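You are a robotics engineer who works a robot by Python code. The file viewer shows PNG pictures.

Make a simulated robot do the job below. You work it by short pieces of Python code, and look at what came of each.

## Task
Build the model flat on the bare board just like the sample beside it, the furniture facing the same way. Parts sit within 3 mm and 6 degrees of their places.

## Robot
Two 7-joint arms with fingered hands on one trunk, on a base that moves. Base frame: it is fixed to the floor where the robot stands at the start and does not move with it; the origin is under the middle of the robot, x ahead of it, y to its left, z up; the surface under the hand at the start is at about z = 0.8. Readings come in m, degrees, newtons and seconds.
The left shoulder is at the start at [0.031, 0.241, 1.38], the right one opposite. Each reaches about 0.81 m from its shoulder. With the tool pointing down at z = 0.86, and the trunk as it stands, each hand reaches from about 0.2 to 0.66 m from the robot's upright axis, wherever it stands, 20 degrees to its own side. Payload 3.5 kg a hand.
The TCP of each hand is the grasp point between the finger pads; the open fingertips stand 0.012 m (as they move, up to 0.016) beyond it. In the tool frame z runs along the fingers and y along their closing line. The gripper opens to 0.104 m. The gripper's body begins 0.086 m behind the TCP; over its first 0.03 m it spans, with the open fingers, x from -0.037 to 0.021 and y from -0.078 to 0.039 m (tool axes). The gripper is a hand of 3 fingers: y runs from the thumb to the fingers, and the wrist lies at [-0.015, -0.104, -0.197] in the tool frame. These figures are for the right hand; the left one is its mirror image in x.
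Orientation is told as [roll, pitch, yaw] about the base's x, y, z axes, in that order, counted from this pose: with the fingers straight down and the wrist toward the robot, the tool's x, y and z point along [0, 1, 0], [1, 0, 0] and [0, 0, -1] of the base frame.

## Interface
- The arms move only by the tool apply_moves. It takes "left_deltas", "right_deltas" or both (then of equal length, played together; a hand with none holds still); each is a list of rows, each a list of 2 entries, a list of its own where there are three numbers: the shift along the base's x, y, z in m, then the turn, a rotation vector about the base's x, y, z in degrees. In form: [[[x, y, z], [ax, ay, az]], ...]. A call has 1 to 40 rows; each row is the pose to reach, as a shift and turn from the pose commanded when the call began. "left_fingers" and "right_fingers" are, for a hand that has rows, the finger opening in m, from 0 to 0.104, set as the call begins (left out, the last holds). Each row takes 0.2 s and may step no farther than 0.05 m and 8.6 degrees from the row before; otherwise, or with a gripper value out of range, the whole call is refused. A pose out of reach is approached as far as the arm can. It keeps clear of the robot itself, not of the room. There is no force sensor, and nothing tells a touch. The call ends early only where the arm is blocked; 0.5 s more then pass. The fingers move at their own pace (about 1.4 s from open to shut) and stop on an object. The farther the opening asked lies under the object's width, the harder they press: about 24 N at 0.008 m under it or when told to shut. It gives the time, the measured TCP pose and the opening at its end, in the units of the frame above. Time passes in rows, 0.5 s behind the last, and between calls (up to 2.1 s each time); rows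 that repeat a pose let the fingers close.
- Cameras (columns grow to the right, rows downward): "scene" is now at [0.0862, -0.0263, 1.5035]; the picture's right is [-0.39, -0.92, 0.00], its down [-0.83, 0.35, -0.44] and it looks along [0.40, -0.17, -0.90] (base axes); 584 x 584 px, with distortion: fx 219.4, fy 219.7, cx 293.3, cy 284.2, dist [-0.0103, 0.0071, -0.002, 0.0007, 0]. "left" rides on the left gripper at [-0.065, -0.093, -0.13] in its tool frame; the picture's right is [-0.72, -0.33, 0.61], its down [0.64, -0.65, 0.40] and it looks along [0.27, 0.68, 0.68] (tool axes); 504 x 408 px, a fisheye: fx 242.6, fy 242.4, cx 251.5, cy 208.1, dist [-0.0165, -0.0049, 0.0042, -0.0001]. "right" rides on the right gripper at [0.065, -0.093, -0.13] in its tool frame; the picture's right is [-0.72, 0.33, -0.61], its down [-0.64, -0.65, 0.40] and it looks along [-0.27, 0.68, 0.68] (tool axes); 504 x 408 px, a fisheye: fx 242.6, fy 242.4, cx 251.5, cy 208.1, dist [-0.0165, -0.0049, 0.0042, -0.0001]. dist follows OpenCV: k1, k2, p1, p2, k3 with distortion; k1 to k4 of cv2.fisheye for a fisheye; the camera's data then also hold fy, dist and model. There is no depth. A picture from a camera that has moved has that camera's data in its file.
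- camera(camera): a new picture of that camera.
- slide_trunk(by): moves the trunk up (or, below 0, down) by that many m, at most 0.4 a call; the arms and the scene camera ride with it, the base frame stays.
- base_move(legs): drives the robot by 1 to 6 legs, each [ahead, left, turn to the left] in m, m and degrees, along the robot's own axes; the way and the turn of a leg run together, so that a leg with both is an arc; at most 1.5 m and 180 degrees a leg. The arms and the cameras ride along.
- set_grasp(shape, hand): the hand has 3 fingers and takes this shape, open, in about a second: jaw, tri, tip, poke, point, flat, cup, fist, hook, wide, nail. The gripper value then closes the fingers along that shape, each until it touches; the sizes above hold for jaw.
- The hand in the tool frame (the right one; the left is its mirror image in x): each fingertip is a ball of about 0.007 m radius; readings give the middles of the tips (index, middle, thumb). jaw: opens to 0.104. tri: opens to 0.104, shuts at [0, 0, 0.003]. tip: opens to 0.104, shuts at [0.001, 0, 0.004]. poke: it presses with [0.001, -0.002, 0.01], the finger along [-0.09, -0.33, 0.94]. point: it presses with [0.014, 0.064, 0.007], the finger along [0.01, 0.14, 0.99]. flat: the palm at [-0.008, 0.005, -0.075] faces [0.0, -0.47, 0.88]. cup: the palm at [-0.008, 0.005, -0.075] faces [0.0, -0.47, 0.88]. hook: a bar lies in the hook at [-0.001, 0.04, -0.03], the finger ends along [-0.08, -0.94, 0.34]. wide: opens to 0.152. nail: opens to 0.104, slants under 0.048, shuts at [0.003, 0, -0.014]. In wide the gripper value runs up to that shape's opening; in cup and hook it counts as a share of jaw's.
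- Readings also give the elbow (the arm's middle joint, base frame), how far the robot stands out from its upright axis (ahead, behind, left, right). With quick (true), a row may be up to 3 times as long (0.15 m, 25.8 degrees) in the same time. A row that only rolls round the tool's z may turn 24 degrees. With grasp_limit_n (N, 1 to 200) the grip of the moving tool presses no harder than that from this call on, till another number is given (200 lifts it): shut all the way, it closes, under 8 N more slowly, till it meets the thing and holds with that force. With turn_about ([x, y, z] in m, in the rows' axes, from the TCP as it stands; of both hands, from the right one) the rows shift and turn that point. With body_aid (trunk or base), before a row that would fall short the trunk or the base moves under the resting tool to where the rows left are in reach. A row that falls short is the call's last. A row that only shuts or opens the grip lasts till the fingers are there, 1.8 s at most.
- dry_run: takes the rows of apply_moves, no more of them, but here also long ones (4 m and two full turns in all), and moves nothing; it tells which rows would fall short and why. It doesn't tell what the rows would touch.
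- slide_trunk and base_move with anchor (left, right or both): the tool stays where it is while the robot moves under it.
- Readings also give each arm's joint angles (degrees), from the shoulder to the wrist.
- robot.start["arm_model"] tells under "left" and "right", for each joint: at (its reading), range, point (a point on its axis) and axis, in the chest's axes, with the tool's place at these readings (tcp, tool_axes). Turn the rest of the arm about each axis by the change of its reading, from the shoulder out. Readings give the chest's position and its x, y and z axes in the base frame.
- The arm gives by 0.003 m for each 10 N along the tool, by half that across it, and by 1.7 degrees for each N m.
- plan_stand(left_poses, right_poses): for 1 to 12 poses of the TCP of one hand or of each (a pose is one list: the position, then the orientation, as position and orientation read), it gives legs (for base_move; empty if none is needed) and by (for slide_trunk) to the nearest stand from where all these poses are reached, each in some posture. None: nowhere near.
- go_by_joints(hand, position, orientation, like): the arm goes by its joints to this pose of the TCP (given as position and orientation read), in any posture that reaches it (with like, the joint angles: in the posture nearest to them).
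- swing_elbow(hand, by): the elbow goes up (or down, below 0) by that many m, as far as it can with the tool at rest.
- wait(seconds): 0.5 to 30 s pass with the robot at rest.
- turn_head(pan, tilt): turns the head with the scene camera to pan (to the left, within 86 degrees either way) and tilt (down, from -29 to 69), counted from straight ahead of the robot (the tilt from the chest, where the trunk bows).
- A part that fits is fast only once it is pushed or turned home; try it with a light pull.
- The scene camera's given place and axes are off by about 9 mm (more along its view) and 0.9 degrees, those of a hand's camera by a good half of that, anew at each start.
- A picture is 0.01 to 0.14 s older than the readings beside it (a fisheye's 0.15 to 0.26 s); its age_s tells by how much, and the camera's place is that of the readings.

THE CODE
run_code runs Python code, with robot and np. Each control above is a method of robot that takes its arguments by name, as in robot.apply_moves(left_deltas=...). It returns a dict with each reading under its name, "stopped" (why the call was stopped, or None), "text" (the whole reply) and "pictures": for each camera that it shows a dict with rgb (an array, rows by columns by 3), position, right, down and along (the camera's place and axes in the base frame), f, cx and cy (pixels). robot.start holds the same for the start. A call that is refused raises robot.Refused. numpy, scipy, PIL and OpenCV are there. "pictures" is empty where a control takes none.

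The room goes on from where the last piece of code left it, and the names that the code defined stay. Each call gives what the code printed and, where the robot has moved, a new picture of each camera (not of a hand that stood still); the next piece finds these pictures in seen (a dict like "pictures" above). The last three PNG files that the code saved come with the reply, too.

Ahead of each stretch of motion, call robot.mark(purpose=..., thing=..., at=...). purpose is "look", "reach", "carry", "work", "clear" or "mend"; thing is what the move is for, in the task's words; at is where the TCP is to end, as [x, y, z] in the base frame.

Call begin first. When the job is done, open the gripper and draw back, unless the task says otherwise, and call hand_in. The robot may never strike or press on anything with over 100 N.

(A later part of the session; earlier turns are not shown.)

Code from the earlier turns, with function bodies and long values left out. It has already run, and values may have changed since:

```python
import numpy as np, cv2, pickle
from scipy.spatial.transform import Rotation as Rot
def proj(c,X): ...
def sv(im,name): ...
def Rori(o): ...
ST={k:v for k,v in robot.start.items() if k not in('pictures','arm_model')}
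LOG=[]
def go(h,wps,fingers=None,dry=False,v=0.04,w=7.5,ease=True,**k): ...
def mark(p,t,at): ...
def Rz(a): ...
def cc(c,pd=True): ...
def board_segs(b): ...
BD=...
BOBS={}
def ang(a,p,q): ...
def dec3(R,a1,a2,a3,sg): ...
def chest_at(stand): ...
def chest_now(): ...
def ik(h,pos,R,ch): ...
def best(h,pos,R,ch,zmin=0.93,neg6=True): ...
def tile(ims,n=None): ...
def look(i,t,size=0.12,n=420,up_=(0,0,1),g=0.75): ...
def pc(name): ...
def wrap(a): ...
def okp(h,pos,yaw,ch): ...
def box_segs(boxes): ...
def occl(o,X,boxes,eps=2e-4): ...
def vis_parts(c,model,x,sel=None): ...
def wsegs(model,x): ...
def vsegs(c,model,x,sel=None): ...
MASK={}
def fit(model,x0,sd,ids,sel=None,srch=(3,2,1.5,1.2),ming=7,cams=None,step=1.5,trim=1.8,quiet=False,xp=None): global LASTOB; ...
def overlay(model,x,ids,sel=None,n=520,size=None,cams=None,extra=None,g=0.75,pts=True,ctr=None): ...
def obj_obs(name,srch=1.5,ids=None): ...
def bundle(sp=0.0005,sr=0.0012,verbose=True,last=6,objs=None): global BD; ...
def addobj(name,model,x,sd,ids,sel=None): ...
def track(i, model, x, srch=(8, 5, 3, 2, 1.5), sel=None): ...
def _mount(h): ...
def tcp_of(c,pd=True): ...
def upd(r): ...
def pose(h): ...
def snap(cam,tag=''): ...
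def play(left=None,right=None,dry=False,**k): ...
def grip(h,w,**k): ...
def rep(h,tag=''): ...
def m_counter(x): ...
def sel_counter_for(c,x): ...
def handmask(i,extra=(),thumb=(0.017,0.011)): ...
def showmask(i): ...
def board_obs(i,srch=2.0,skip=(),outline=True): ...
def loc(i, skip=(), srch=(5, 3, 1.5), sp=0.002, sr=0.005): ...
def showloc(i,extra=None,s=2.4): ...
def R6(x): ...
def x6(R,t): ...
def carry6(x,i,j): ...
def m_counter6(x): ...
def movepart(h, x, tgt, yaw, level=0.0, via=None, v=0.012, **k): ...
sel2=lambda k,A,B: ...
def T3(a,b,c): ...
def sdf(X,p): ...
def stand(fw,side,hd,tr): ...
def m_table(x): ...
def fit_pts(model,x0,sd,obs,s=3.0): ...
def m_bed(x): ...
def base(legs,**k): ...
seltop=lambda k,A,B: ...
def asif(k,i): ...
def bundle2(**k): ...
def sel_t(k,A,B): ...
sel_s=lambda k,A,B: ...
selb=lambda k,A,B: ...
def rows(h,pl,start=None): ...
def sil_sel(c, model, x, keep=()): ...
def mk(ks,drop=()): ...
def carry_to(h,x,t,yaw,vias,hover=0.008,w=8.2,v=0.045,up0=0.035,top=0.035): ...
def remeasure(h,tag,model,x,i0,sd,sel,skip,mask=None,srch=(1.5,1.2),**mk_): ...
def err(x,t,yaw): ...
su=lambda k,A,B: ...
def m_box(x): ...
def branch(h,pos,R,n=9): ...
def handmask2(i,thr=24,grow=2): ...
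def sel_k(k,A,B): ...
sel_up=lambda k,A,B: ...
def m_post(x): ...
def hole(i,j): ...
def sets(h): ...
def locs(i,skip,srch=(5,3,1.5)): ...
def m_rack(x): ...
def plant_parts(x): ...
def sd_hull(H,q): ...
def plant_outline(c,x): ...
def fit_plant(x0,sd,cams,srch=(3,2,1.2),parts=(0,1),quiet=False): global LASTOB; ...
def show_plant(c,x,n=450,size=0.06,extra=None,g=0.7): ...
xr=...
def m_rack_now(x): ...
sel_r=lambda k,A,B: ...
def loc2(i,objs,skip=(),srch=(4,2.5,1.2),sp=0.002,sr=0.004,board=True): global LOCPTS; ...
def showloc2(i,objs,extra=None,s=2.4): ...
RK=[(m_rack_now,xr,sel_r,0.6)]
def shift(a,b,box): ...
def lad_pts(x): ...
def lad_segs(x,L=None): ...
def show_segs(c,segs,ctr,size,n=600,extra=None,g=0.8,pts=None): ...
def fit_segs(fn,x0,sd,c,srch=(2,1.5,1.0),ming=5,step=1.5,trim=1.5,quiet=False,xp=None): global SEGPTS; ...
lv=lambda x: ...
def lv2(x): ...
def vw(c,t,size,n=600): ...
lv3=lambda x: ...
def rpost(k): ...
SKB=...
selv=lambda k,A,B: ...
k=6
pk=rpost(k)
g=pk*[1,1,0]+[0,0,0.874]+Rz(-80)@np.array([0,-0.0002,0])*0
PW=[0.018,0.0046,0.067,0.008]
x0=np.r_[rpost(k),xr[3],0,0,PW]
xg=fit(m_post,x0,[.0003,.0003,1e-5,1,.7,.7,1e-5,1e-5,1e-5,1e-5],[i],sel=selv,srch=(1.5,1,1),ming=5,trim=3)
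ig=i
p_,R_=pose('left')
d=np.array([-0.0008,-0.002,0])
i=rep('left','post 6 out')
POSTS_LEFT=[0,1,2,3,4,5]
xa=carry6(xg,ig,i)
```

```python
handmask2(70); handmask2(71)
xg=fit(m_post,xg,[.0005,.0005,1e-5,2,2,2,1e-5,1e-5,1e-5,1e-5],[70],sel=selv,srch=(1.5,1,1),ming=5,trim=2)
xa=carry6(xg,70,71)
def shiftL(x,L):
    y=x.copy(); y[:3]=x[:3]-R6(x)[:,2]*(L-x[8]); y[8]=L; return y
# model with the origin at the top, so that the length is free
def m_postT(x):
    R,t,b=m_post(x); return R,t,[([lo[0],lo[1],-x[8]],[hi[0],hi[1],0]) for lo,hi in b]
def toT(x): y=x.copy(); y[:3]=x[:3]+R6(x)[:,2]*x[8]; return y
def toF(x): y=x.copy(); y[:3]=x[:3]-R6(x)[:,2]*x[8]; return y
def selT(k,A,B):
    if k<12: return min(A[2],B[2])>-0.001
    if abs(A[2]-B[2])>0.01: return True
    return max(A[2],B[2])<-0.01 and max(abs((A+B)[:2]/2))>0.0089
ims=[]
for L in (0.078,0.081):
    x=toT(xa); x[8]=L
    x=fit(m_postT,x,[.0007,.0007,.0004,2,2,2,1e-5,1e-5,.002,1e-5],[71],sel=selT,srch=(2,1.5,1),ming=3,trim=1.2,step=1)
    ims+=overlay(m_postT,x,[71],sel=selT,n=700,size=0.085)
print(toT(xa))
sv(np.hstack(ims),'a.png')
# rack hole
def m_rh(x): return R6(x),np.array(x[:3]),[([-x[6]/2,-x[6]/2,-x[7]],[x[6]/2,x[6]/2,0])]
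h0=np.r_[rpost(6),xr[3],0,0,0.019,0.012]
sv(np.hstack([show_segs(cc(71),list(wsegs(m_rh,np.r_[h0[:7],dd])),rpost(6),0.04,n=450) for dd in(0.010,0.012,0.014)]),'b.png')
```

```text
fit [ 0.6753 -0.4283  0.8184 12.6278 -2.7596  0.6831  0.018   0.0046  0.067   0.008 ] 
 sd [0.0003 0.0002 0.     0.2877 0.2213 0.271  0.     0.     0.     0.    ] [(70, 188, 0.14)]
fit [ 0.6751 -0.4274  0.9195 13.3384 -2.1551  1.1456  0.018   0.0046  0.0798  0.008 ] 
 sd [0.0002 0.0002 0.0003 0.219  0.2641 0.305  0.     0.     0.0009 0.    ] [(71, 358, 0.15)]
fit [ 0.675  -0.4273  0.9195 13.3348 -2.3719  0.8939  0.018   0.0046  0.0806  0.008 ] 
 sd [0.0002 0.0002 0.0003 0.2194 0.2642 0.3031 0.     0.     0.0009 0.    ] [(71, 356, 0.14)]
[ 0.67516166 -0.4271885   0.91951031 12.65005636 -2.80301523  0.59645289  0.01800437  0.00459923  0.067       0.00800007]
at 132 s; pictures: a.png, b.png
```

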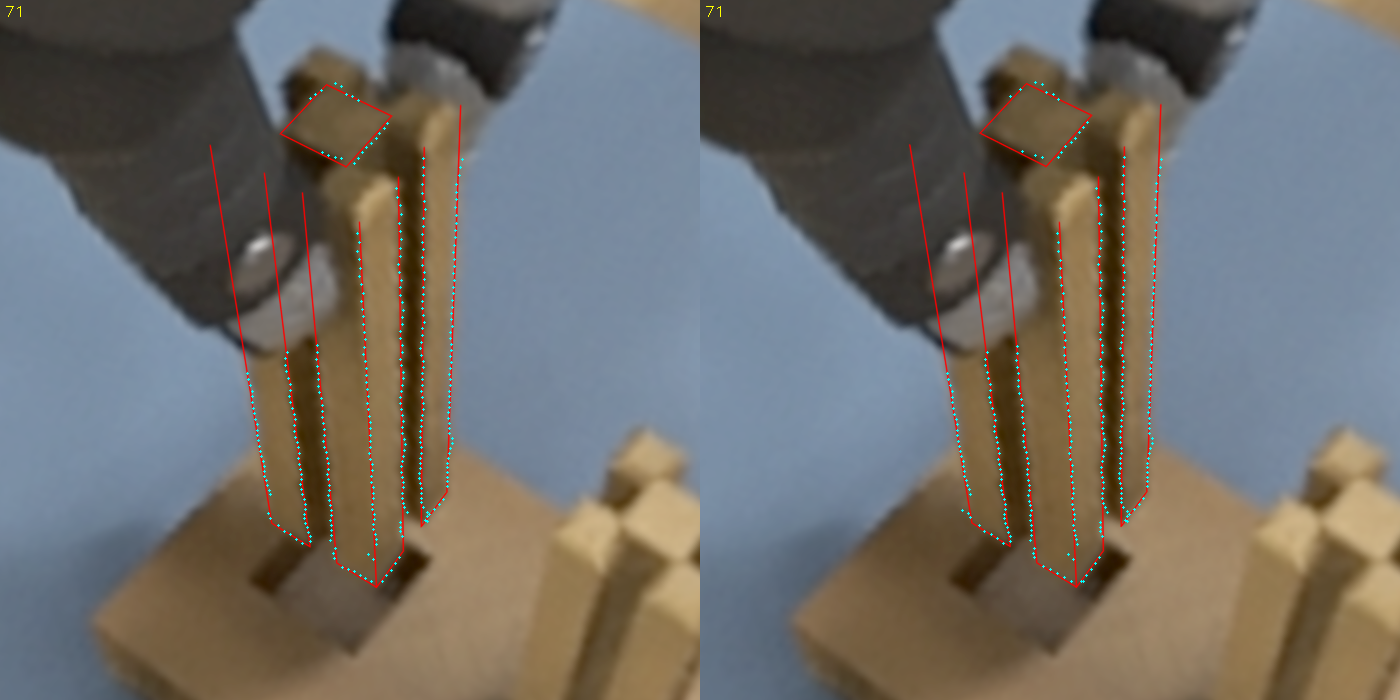

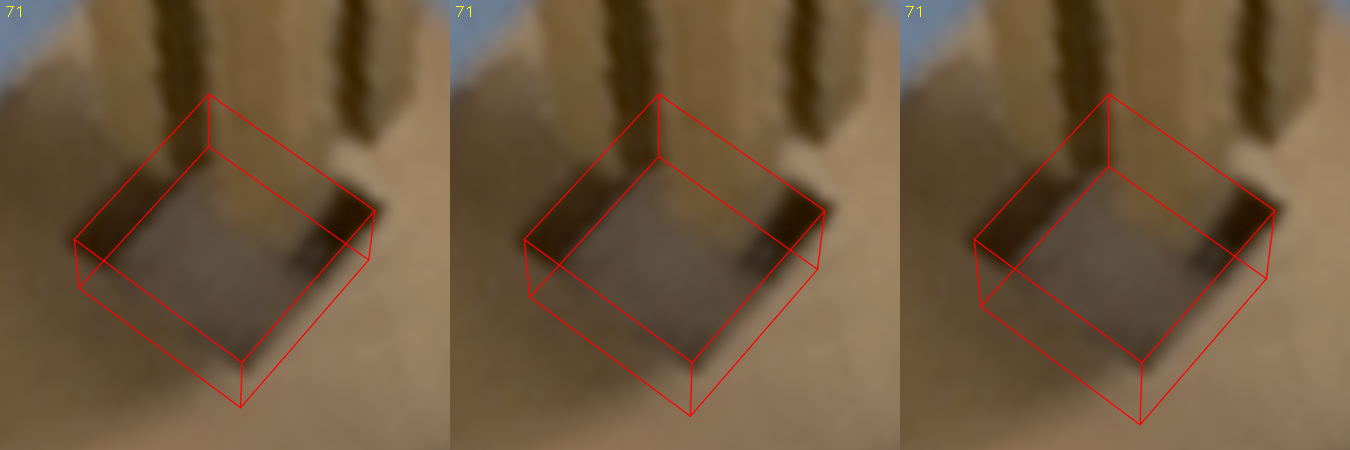

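```python
PL=0.0805
x=toT(xa); x[8]=PL
SDP=[.0007,.0007,.0004,2,2,2,1e-5,1e-5,1e-5,1e-5]
xT=fit(m_postT,x,SDP,[71],sel=selT,srch=(2,1.5,1),ming=3,trim=1.2,step=1); xF=toF(xT); iT=71
def carry_lv(h,x,t,yaw,zc,hover=0.008,w=8.2,v=0.045,top=0.035,dry=False,vias=None):
    # carry the held part (foot pose x) level to t, foot passing at height zc
    p_,R_=pose(h); D=Rz(yaw-x[3])@Rot.from_rotvec([-x[4],-x[5],0],degrees=True).as_matrix(); f=lambda q:np.array(q)+D@(p_-x[:3])
    d=(t-x[:3])*[1,1,0]; u=d/np.linalg.norm(d); dz=zc-x[2]
    wp=[(p_+[0,0,max(dz-0.012,0.002)],None,0.03),(p_+[0,0,dz]+u*0.03,None)]+(vias or [])+[(f(t*[1,1,0]+[0,0,zc]-u*0.03),D@R_),(f(t*[1,1,0]+[0,0,zc-0.012]),None),(f(t+[0,0,top]),None,0.03),(f(t+[0,0,hover]),None,0.018)]
    r=go(h,wp+[(f(t-[0,0,0.016]),None)],dry=True,w=w,v=v)
    if not r['text'].startswith('every') or dry: return False
    go(h,wp,w=w,v=v); return True
t=hole(1,1); mark('carry','post',t+[0,0,0.075])
if carry_lv('left',xF,t,BD[3],0.905):
    i=rep('left','post over 1,1'); handmask2(i); loc(i,skip=SKB+(8,))
    xa=carry6(xT,iT,i); err(toF(xa),t,BD[3])
    xT=fit(m_postT,xa,SDP,[i],sel=selT,srch=(2,1.5,1),ming=3,trim=1.2,step=1); iT=i; xF=toF(xT); err(xF,t,BD[3])
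    sv(showloc(i),'a.png')
    sv(np.hstack(overlay(m_postT,xT,[i],sel=selT,n=700,size=0.085,extra=board_segs(BD)[32:36])+[look(i,t,0.04,700)['rgb']]),'b.png')
```

```text
fit [ 0.675  -0.4273  0.9195 13.3367 -2.3505  0.9193  0.018   0.0046  0.0805  0.008 ] 
 sd [0.0002 0.0002 0.0003 0.2189 0.1329 0.1342 0.     0.     0.     0.    ] [(71, 356, 0.15)]
DRY: every row is in reach
["left joints allow a turn about the tool's z of: [30.0, -40.0]"]
pic 72 post over 1,1 tcp [ 0.6985 -0.0284  0.8983] [  1.42   2.   -74.12] read [0.6985, -0.0283, 0.8994] [1.4, 2.0, -74.2] gap 0.0132 elbow [0.4128, 0.0505, 1.1674] q [33.1, 75.8, -36.5, 59.3, 119.0, -67.7, -84.3] t 135.4
loc 72 n 123 med 0.10 out 0 tcp [ 0.6979 -0.0277  0.8997] [  1.39   1.81 -74.15] vs given [-0.6  0.7  1.4] [-0.03 -0.2  -0.03]
 error u,v,z mm [ 1.3  -0.96  9.77] yaw -0.04 tilt [-0.13  0.01]
fit [ 0.6968 -0.025   0.9111 19.3096  1.0854  1.1149  0.018   0.0046  0.0805  0.008 ] 
 sd [0.0002 0.0002 0.0003 0.2258 0.1205 0.1484 0.     0.     0.     0.    ] [(72, 356, 0.14)]
 error u,v,z mm [0.54 0.92 9.85] yaw 0.21 tilt [1.09 1.11]
at 135 s; pictures: scene, left, a.png, b.png
```

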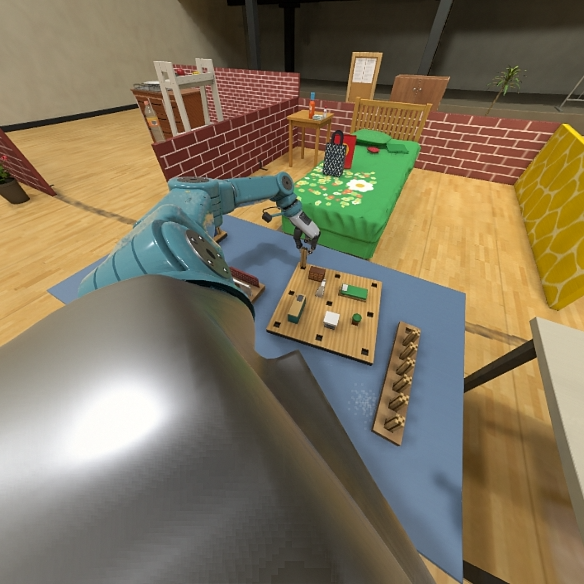

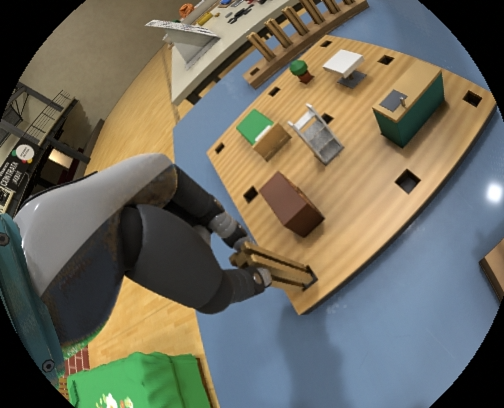

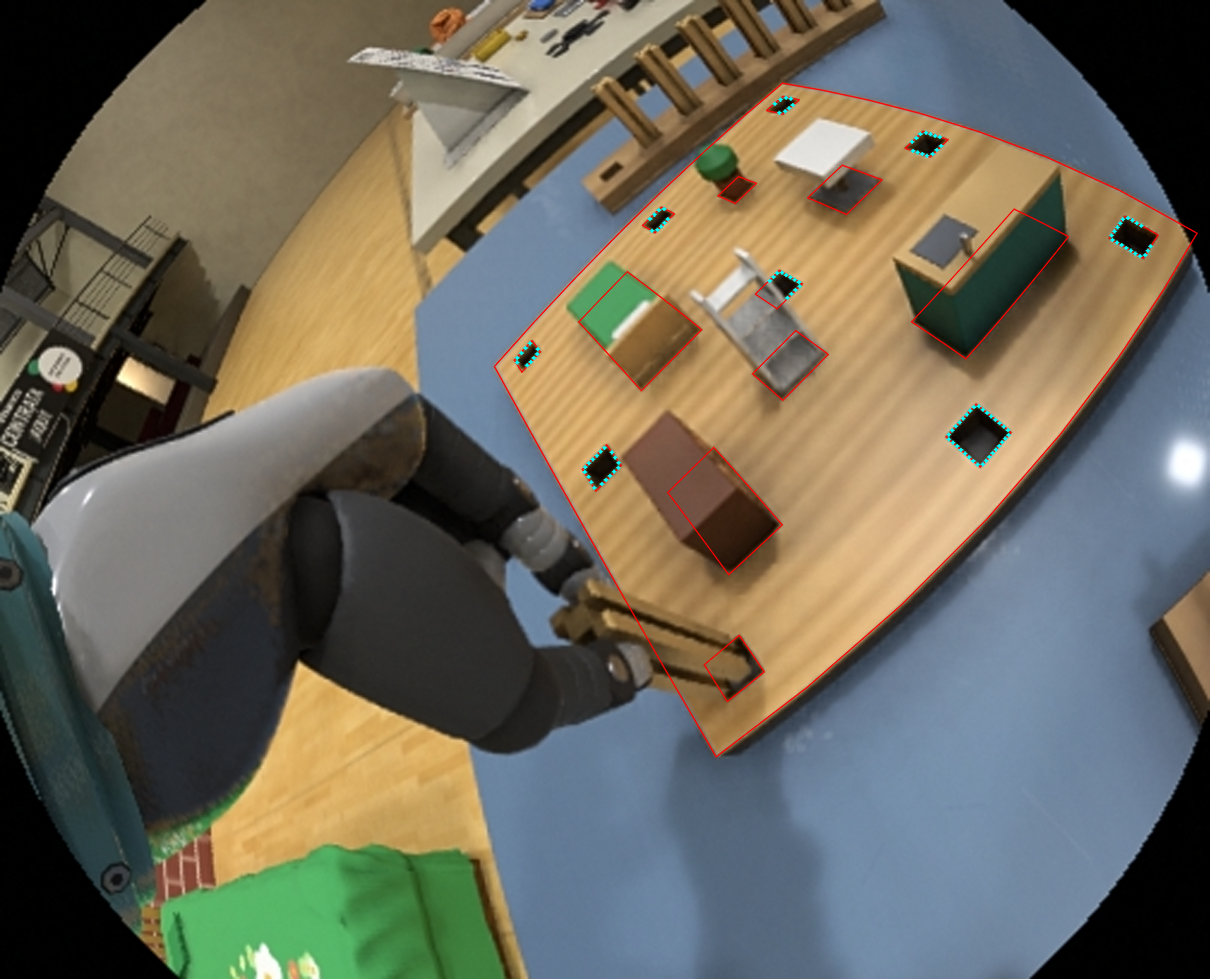

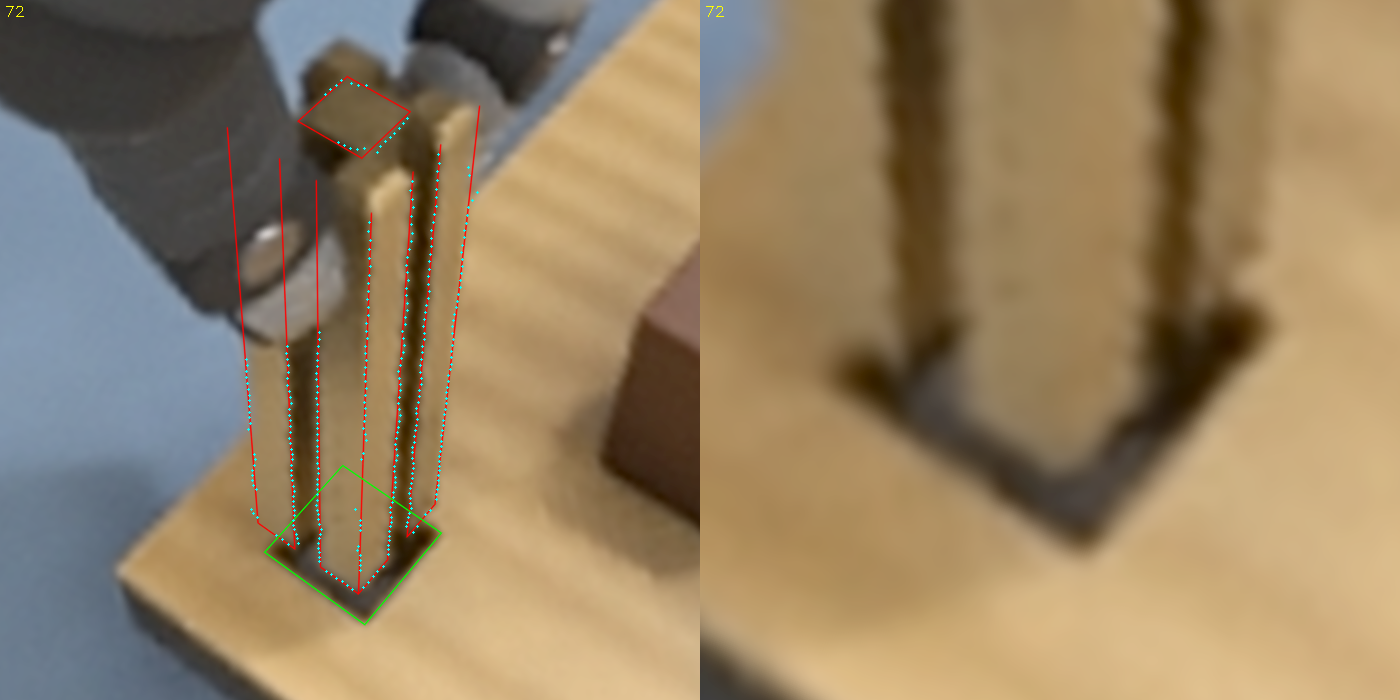

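```python
def hullmask(i,model,x,grow=2):
    q=proj(cc(i),wsegs(model,x).reshape(-1,3)); m=np.zeros(LOG[i]['rgb'].shape[:2],np.uint8)
    cv2.fillConvexPoly(m,cv2.convexHull((q*16).round().astype(np.int32)),1,8,4)
    return cv2.dilate(m,cv2.getStructuringElement(cv2.MORPH_ELLIPSE,(2*grow+1,2*grow+1))) if grow else m
FILLED=[]
def hidx(ij): return 3*(ij[0]+1)+ij[1]+1
def selTv(k,A,B): return (min(A[2],B[2])>-0.001) if k<12 else abs(A[2]-B[2])>0.01
def see_post(i,xT0,i0,ij,sel=selT,sd=SDP,srch=(2,1.5,1)):
    hm=handmask2(i).copy(); xa=carry6(xT0,i0,i); MASK[i]=hm|hullmask(i,m_postT,xa,2)
    loc(i,skip=SKB+tuple(hidx(q) for q in FILLED)); k=BOBS[i][0]; print(' points on the hole',int((k//4==hidx(ij)).sum()))
    MASK[i]=hm; xa=carry6(xT0,i0,i); t=hole(*ij); err(toF(xa),t,BD[3])
    x=fit(m_postT,xa,sd,[i],sel=sel,srch=srch,ming=3,trim=1.2,step=1,quiet=True); err(toF(x),t,BD[3]); return x
def pic_post(i,x,ij,sel=selT):
    k=hidx(ij); return np.hstack(overlay(m_postT,x,[i],sel=sel,n=600,size=0.085,extra=board_segs(BD)[4*k:4*k+4])+[look(i,hole(*ij),0.04,600)['rgb']])
ij=(1,1); xT=see_post(72,xT,72,ij); xF=toF(xT)
mark('carry','post',t+[0,0,0.07])
movepart('left',xF,t+[0,0,0.0015],BD[3],level=1,v=0.0045,ease=False)
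i=rep('left','post rim'); xT=see_post(i,xT,iT,ij); iT=i; xF=toF(xT)
sv(pic_post(i,xT,ij),'b.png')
```

```text
loc 72 n 141 med 0.09 out 0 tcp [ 0.698  -0.0278  0.8998] [  1.38   1.85 -74.18] vs given [-0.5  0.7  1.5] [-0.03 -0.16 -0.05]
 points on the hole 18
 error u,v,z mm [0.54 0.92 9.85] yaw 0.21 tilt [1.09 1.11]
 error u,v,z mm [0.66 0.9  9.95] yaw 0.16 tilt [1.19 1.21]
["left joints allow a turn about the tool's z of: [30.0, -40.0]"]
pic 73 post rim tcp [ 0.6967 -0.0263  0.8888] [  2.37   0.63 -74.09] read [0.6948, -0.027, 0.8908] [2.4, 0.6, -74.1] gap 0.0132 elbow [0.4064, 0.0511, 1.1694] q [29.6, 76.3, -35.6, 59.6, 122.4, -65.3, -87.2] t 136.3
loc 73 n 118 med 0.10 out 0 tcp [ 0.6952 -0.0268  0.8905] [  2.31   0.81 -74.2 ] vs given [-1.5 -0.5  1.7] [-0.05  0.18 -0.11]
 points on the hole 0
 error u,v,z mm [-0.6   1.39  0.53] yaw 0.12 tilt [0.45 0.03]
 error u,v,z mm [-0.77  1.49  0.7 ] yaw 0.37 tilt [0.5  0.23]
at 136 s; pictures: scene, left, b.png
```

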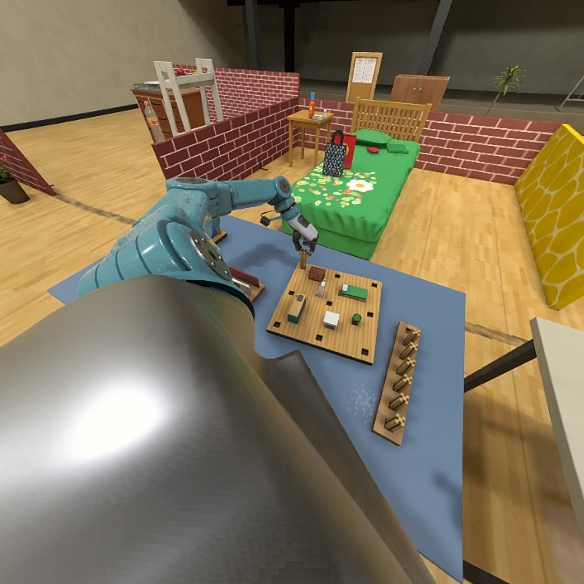

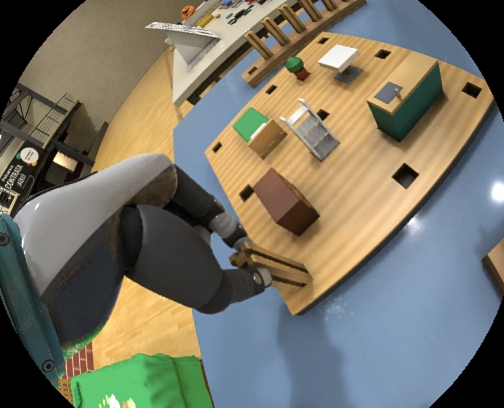

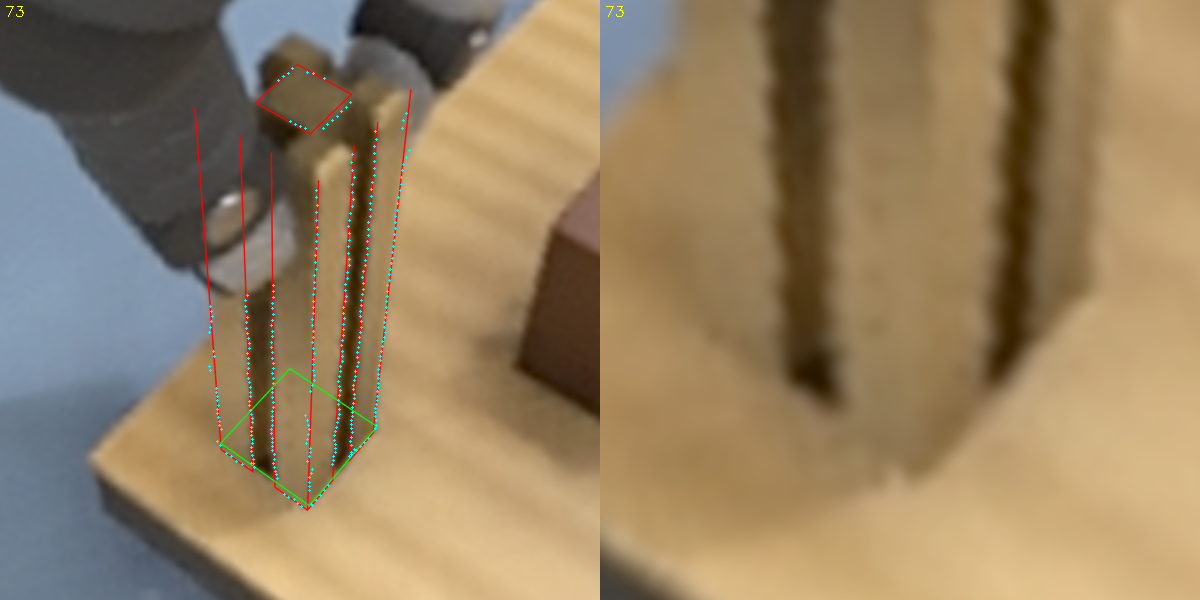

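```python
movepart('left',xF,t+[0,0,0.0008],BD[3],level=0,v=0.0045,ease=False)
i=rep('left','post rim2'); xT=see_post(i,xT,iT,ij); iT=i; xF=toF(xT)
sv(pic_post(i,xT,ij),'b.png')
```

```text
["left joints allow a turn about the tool's z of: [30.0, -40.0]"]
pic 74 post rim2 tcp [ 0.6972 -0.0286  0.8907] [  2.34   0.46 -74.64] read [0.6968, -0.0288, 0.8907] [2.3, 0.5, -74.6] gap 0.0132 elbow [0.4094, 0.0473, 1.1638] q [30.5, 75.7, -35.6, 59.2, 121.7, -66.0, -87.4] t 136.8
loc 74 n 116 med 0.11 out 0 tcp [ 0.6958 -0.0274  0.8907] [  2.36   0.41 -74.52] vs given [-1.5  1.1 -0. ] [ 0.02 -0.05  0.11]
 points on the hole 0
 error u,v,z mm [-0.45  0.24  0.89] yaw 0.04 tilt [0.12 0.08]
 error u,v,z mm [-0.87  1.01  0.75] yaw 0.11 tilt [0.64 0.56]
at 137 s; pictures: scene, b.png
```

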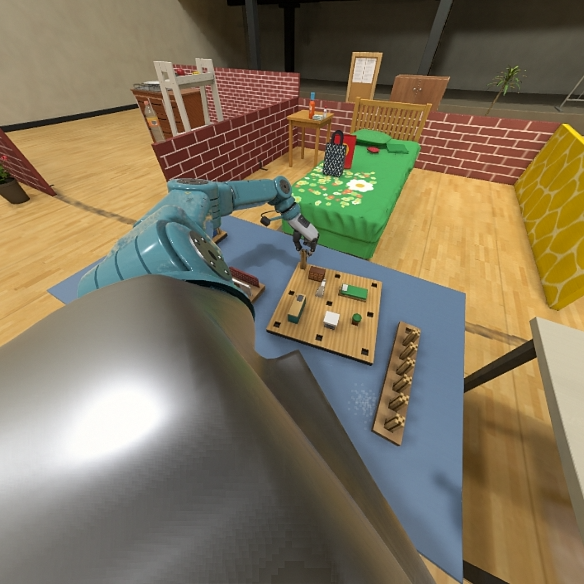

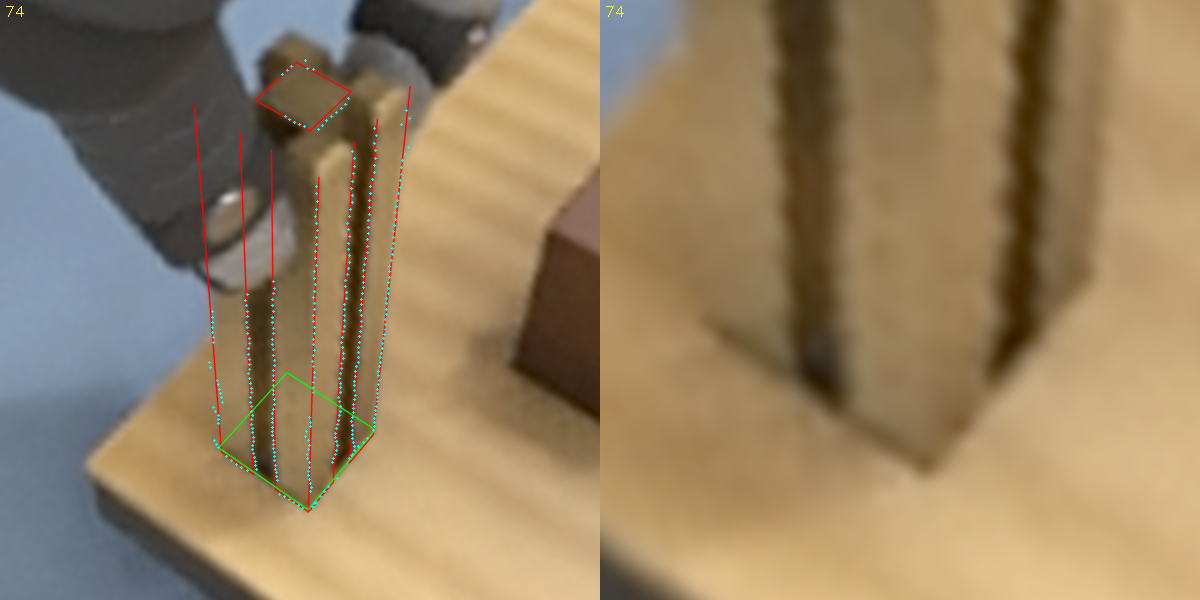

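```python
x73=fit(m_postT,carry6(xT,74,73),SDP,[73],sel=selT,srch=(2,1.5,1),ming=3,trim=1.2,step=1,quiet=True); err(toF(x73),t,BD[3])
xc=carry6(x73,73,74); err(toF(xc),t,BD[3])
for j,c in((73,asif(73,74)),(74,cc(74))):
    xv=fit(m_postT,xc,[.0005,.0005,1e-5,2,2,2]+[1e-5]*4,[j],cams=[c],sel=selTv,srch=(1.5,1,1),ming=3,trim=3,step=1,quiet=True); err(toF(xv),t,BD[3])
xT=xc; xF=toF(xT)
mark('work','post',t+[0,0,0.055])
movepart('left',xF,t+[0,0,-0.0035],BD[3],level=0,via=[t+[0,0,0.0007]],v=0.0015,ease=False)
i=rep('left','post started'); xT=see_post(i,xT,74,ij,sel=selTv,sd=[.0005,.0005,.0003,2,2,2]+[1e-5]*4); iT=i; xF=toF(xT)
sv(pic_post(i,xT,ij,selTv),'b.png')
```

```text
error u,v,z mm [-0.76  1.49  0.68] yaw 0.36 tilt [0.53 0.26]
 error u,v,z mm [-0.45  0.24  0.88] yaw 0.03 tilt [0.15 0.11]
 error u,v,z mm [-0.49  0.31  0.88] yaw 0.01 tilt [0.18 0.1 ]
 error u,v,z mm [-0.44  0.38  0.88] yaw -0.11 tilt [0.28 0.05]
["left joints allow a turn about the tool's z of: [30.0, -40.0]"]
pic 75 post started tcp [ 0.6976 -0.0278  0.8851] [  2.35   0.44 -74.66] read [0.6965, -0.0283, 0.8859] [2.2, 0.5, -74.6] gap 0.0132 elbow [0.4075, 0.0485, 1.1636] q [30.4, 75.0, -35.6, 58.5, 121.4, -65.9, -87.8] t 138.0
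loc 75 n 118 med 0.09 out 0 tcp [ 0.6966 -0.0285  0.886 ] [  2.33   0.41 -74.65] vs given [-1.  -0.8  0.9] [-0.02 -0.03  0.02]
 points on the hole 0
 error u,v,z mm [-0.05 -1.06 -3.84] yaw -0.09 tilt [0.15 0.14]
 error u,v,z mm [ 0.12 -0.36 -3.89] yaw -0.30 tilt [0.82 0.15]
at 138 s; pictures: scene, left, b.png
```

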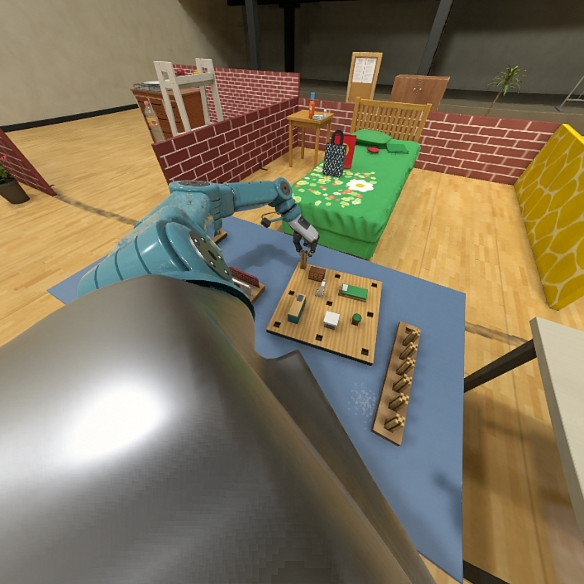

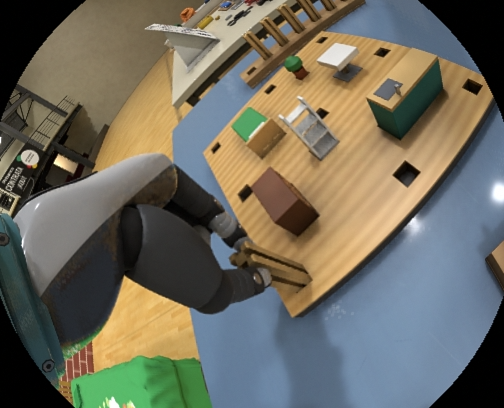

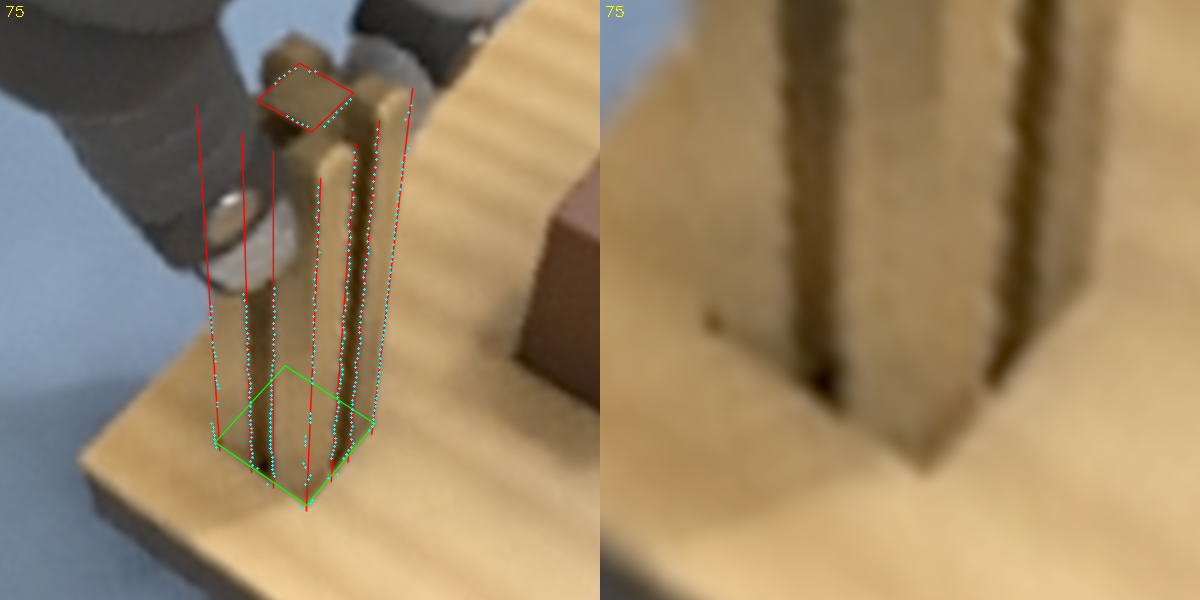

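```python
def push_post(xT,ij,depth,v=0.004):
    # bring the gripped top over the hole's axis, foot at the given depth
    p_,R_=pose('left'); t=hole(*ij); g=xT[:3]-R6(xT)[:,2]*0.014; d=np.r_[(t-g)[:2],t[2]-depth+PL-xT[2]]
    print(' push',(d*1000).round(1)); go('left',[(p_+d*[1,1,0.25],None),(p_+d,None)],v=v,ease=False)
mark('work','post',t+[0,0,0.052])
push_post(xT,ij,0.018)
i=rep('left','post home'); 
def m_postH(x):  # only the part above the board
    y=x.copy(); y[8]=x[2]-BD[2]; return m_postT(y)
def see_in(i,xT0,i0,ij,sz=0.001):
    hm=handmask2(i).copy(); xa=carry6(xT0,i0,i) if i0 is not None else xT0; MASK[i]=hm|hullmask(i,m_postT,xa,2)
    loc(i,skip=SKB+tuple(hidx(q) for q in FILLED+[ij])); MASK[i]=hm
    if i0 is not None: xa=carry6(xT0,i0,i)
    t=hole(*ij); err(toF(xa),t,BD[3])
    x=fit(m_postH,xa,[.0007,.0007,sz,2,2,2]+[1e-5]*4,[i],sel=selTv,srch=(1.5,1,1),ming=3,trim=2,step=1,quiet=True); err(toF(x),t,BD[3]); print(' top above board %.1f'%((x[2]-BD[2])*1000)); return x
xT=see_in(i,xT,iT,ij); iT=i
sv(np.hstack(overlay(m_postH,xT,[i],sel=selTv,n=600,size=0.085)+[look(i,t+[0,0,0.03],0.085,600)['rgb']]),'b.png')
```

```text
push [ -0.4   1.3 -14.1]
["left joints allow a turn about the tool's z of: [30.0, -40.0]"]
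pic 76 post home tcp [ 0.6963 -0.0289  0.8725] [  2.42   0.36 -74.56] read [0.6963, -0.0273, 0.8743] [2.3, 0.4, -74.6] gap 0.0132 elbow [0.4105, 0.0444, 1.1538] q [30.2, 73.4, -35.6, 56.4, 121.1, -65.7, -89.5] t 139.3
loc 76 n 114 med 0.11 out 1 tcp [ 0.6962 -0.0277  0.8733] [  2.39   0.24 -74.61] vs given [-0.1  1.2  0.8] [-0.04 -0.12 -0.05]
 error u,v,z mm [  0.13   0.31 -16.64] yaw -0.27 tilt [0.68 0.05]
 error u,v,z mm [ -0.13  -0.45 -15.86] yaw -0.20 tilt [0.1  0.13]
 top above board 64.6
at 139 s; pictures: scene, left, b.png
```

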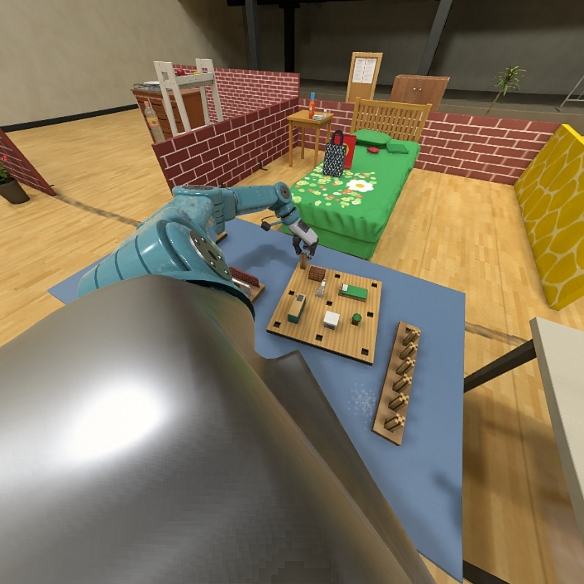

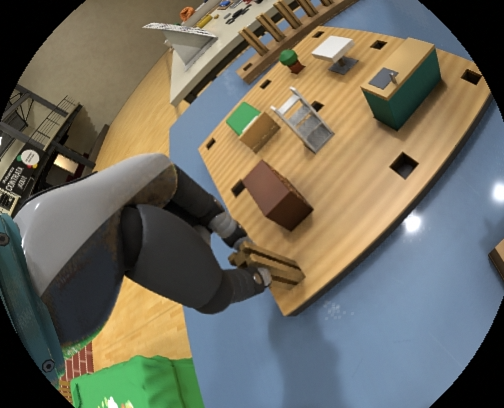

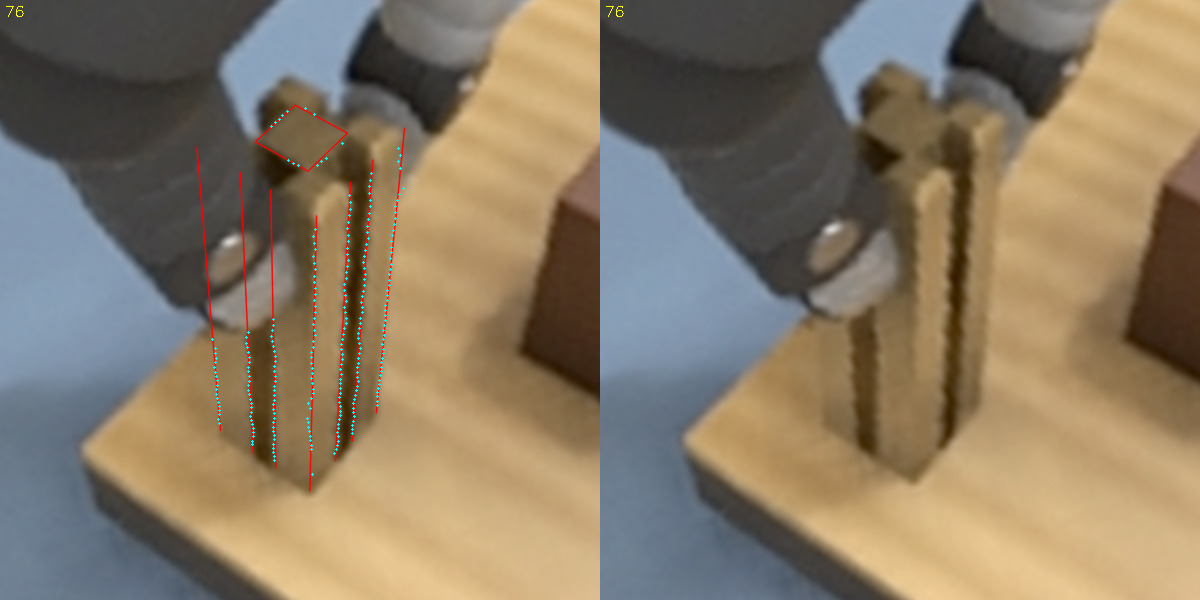

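```python
POSTX={}
def m_placed(x):
    return np.eye(3)@Rz(BD[3]),np.array(BD[:3]),[([i*BD[4]-0.009,j*BD[4]-0.009,0],[i*BD[4]+0.009,j*BD[4]+0.009,0.063]) for i,j in FILLED]
PINCH=np.array([-0.0003,-0.0027,0])
def to_post(k,yaw=None,zc=0.93,opening=0.032,vias=None):
    p_,R_=pose('left'); pk=rpost(k); yaw=xr[3]-90 if yaw is None else yaw; g=pk*[1,1,0]-Rori([0,0,yaw])@PINCH
    d=(g-p_)*[1,1,0]; u=d/np.linalg.norm(d)
    wp=[(p_*[1,1,0]+[0,0,0.906],None,0.02),(p_*[1,1,0]+[0,0,zc]+u*0.035,None)]+(vias or [])+[(g+[0,0,zc]-u*0.035,[0,0,yaw]),(g+[0,0,0.917],None),(g+[0,0,0.904],None,0.014)]
    r=go('left',wp+[(g+[0,0,0.874],None)],dry=True,w=8.2,v=0.045)
    if not r['text'].startswith('every'): return None
    mark('reach','post',g+[0,0,0.904]); go('left',wp,w=8.2,v=0.045,fingers=opening)
    i=rep('left','over post %d'%k); handmask(i,thumb=(0.015,0.009)); loc2(i,RK,skip=SKB+tuple(hidx(q) for q in FILLED))
    x=fit(m_post,np.r_[pk,xr[3],0,0,PW],[.0007,.0007,1e-5,2,1,1]+[1e-5]*4,[i],sel=selv,srch=(2,1.5,1),ming=5,trim=3,quiet=True)
    print(' post',k,'off',((x[:3]-pk)*1000).round(2),'yaw,tilt',x[3:6].round(2)); return i,x
def let_go(ij,w=0.032):
    mark('clear','post',pose('left')[0]+[0,0,0.04]); grip('left',w)
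    i=rep('left','post free'); x=np.r_[hole(*ij)+[0,0,0.0648],BD[3],0,0,0.018,0.0046,PL,0.008]
    x=see_in(i,x,None,ij); POSTX[ij]=x; FILLED.append(ij); return i,x
i,x=let_go((1,1)); im1=overlay(m_postH,x,[i],sel=selTv,n=600,size=0.085)[0]
if abs(x[2]-BD[2]-0.065)<0.002 and np.abs(x[4:6]).max()<3:
    i,xk=to_post(5); sv(np.hstack([im1]+overlay(m_post,xk,[i],sel=selv,n=600,size=0.1)),'b.png')
else: sv(im1,'b.png')
```

```text
["left joints allow a turn about the tool's z of: [30.0, -40.0]"]
pic 77 post free tcp [ 0.6974 -0.0263  0.8716] [  2.35   0.5  -74.56] read [0.6965, -0.0268, 0.8716] [2.4, 0.6, -74.5] gap 0.0376 elbow [0.4124, 0.0474, 1.1573] q [30.1, 73.3, -35.6, 56.3, 121.1, -65.7, -89.6] t 141.1
loc 77 n 113 med 0.10 out 0 tcp [ 0.6957 -0.0262  0.8711] [  2.32   0.42 -74.62] vs given [-1.7  0.1 -0.5] [-0.04 -0.07 -0.06]
 error u,v,z mm [  0.    0.  -15.7] yaw 0.00 tilt [0. 0.]
 error u,v,z mm [ -0.17  -0.27 -15.33] yaw 0.43 tilt [0.14 0.28]
 top above board 65.2
DRY: every row is in reach
["left joints allow a turn about the tool's z of: [100.0, -110.0]"]
pic 78 over post 5 tcp [ 0.6334 -0.4409  0.9035] [ -0.03   0.14 -80.13] read [0.6338, -0.4411, 0.9042] [-0.1, 0.3, -80.1] gap 0.0324 elbow [0.4855, -0.0991, 1.0895] q [53.2, 41.8, -53.8, 92.7, 71.3, -60.4, -19.2] t 144.4
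loc2 78 n 45 321 med 0.08 out 14 tcp [ 0.6326 -0.4411  0.9047] [ -0.09   0.12 -80.04] vs given [-0.8 -0.2  1.1] [-0.06 -0.02  0.09]
 post 5 off [-0.09  0.16  0.  ] yaw,tilt [10.41  0.01 -0.08]
at 144 s; pictures: scene, left, b.png
```

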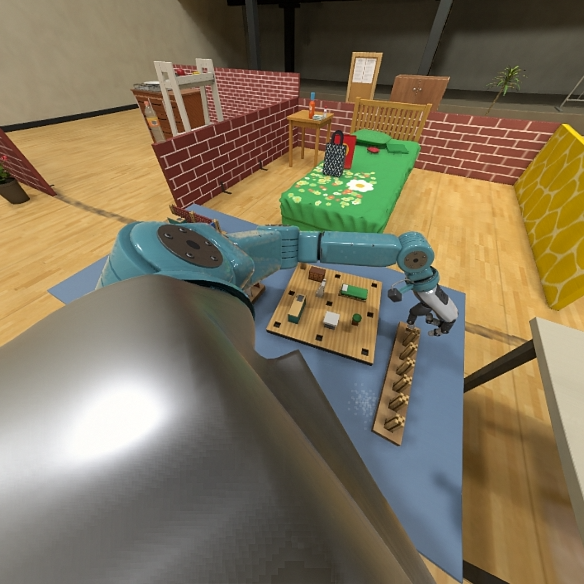

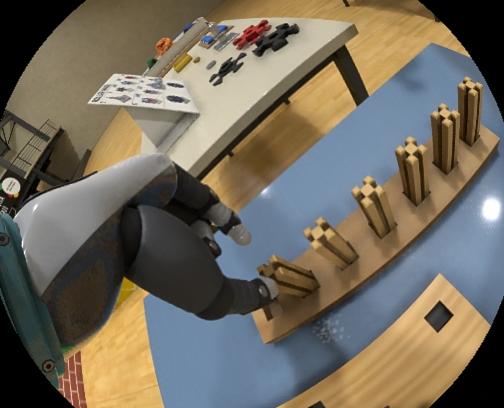

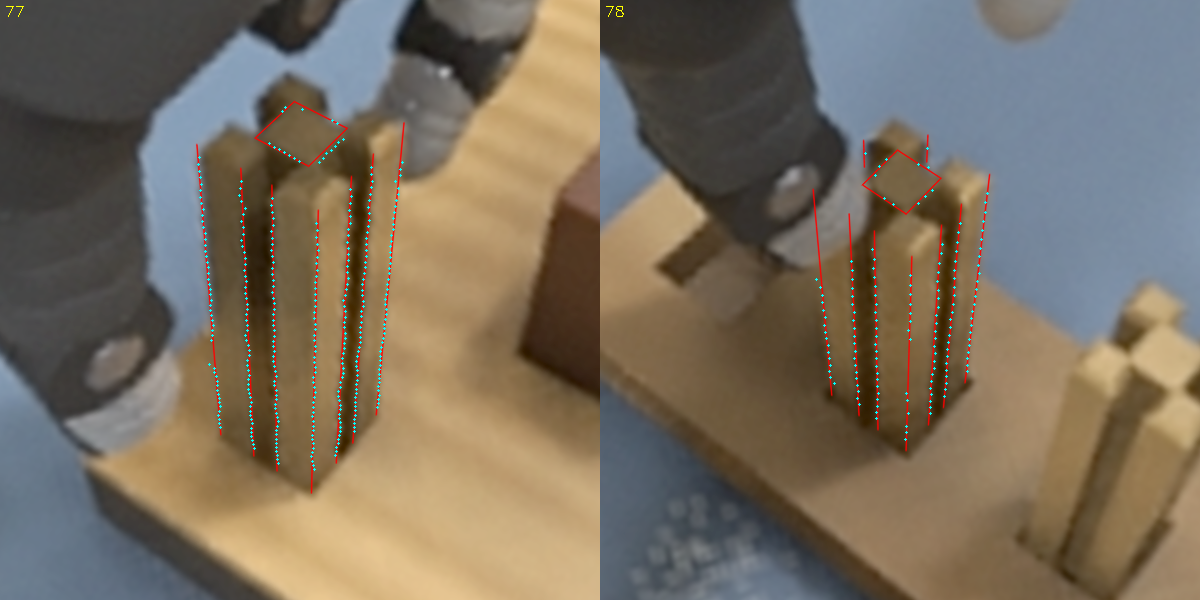

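```python
def take_post(k,xk,yaw=None,z=0.874):
    yaw=xr[3]-90 if yaw is None else yaw; top=xk[:3]+R6(xk)[:,2]*0.053; g=top*[1,1,0]-Rori([0,0,yaw])@PINCH+[0,0,z]
    mark('reach','post',g); go('left',[(g+[0,0,0.015],[0,0,yaw]),(g,None)],v=0.012)
    i=rep('left','around post'); handmask(i,thumb=(0.015,0.009)); sk_=SKB+tuple(hidx(q) for q in FILLED); loc2(i,RK,skip=sk_)
    p_,R_=tcp_of(i); e=R_.T@(top*[1,1,0]+[0,0,p_[2]]-p_)-PINCH; print(' post off the pinch',(e*1000).round(2))
    if abs(e[0])>0.0016 or abs(e[1])>0.002: return None
    grip('left',0.0,grasp_limit_n=14); return gripped(k,xk)
def gripped(k,xk):
    if k in POSTS_LEFT: POSTS_LEFT.remove(k)
    i=rep('left','post gripped'); hm=handmask2(i).copy(); MASK[i]=hm|hullmask(i,m_post,xk,3); loc2(i,RK,skip=SKB+tuple(hidx(q) for q in FILLED)); MASK[i]=hm
    x=fit(m_post,xk,[.0007,.0007,1e-5,2,2,2]+[1e-5]*4,[i],sel=selv,srch=(3,2,1.5,1),ming=4,trim=2,quiet=True)
    p_,R_=tcp_of(i); print(' gripped: yaw,tilt',x[3:6].round(2),'in tool',(R_.T@(x[:3]+R6(x)[:,2]*0.053-p_)*1000).round(1),ST['left_fingertips'])
    xT=toT(x); xT[8]=PL; return i,xT
res=take_post(5,xk)
if res: iT,xT=res; sv(overlay(m_postT,xT,[iT],sel=selTv,n=600,size=0.1)[0],'b.png')
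def m_board(x): return R6(x),np.array(x[:3]),[([-x[6]/2,-x[7]/2,-0.02],[x[6]/2,x[7]/2,0])]
seltopb=lambda k,A,B:min(A[2],B[2])>-0.001
XB=np.r_[BD[:4],0,0,0.31,0.31]
xb=fit(m_board,XB,[.001,.001,1e-5,.2,1e-3,1e-3,.002,.002],[64,65,67,68,71,72,74,75,76],sel=seltopb,step=4); print((xb-XB).round(5))
```

```text
["left joints allow a turn about the tool's z of: [90.0, -120.0]"]
pic 79 around post tcp [ 0.6339 -0.4395  0.8732] [ -0.07   0.19 -80.2 ] read [0.6337, -0.44, 0.8742] [-0.1, 0.3, -80.2] gap 0.0324 elbow [0.4757, -0.0999, 1.0775] q [50.7, 40.8, -54.4, 89.7, 70.7, -57.1, -22.1] t 145.6
loc2 79 n 48 364 med 0.09 out 18 tcp [ 0.6334 -0.4389  0.8743] [ -0.03   0.03 -80.1 ] vs given [-0.5  0.6  1.1] [ 0.03 -0.16  0.1 ]
 post off the pinch [-1.14  0.25  0.  ]
["left joints allow a turn about the tool's z of: [90.0, -120.0]"]
pic 80 post gripped tcp [ 0.6337 -0.4396  0.8734] [ -0.08   0.19 -80.17] read [0.6336, -0.44, 0.8744] [-0.1, 0.2, -80.2] gap 0.0105 elbow [0.4757, -0.0999, 1.0775] q [50.7, 40.8, -54.4, 89.7, 70.6, -57.1, -22.0] t 147.3
loc2 80 n 48 350 med 0.09 out 18 tcp [ 0.6332 -0.4391  0.8742] [ -0.04   0.04 -80.05] vs given [-0.5  0.6  0.7] [ 0.03 -0.15  0.12]
 gripped: yaw,tilt [20.    1.57 -2.42] in tool [-0.4 -0.9  2.8] [[-0.0011, 0.0117, 0.0043], [0.0083, -0.0027, -0.0522], [0.0002, -0.0117, 0.0024]]
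fit [ 0.6148 -0.1899  0.8208 19.0909 -0.0004 -0.      0.3099  0.31  ] 
 sd [0.     0.     0.     0.0123 0.001  0.001  0.0001 0.    ] [(64, 127, 0.15), (65, 124, 0.16), (67, 120, 0.21), (68, 62, 0.05), (71, 62, 0.05), (72, 180, 0.12), (74, 180, 0.13), (75, 176, 0.14), (76, 167, 0.14)]
[ 0.00001  0.00004 -0.00001 -0.00511 -0.0004  -0.00004 -0.00015 -0.00004]
at 147 s; pictures: scene, left, b.png
```

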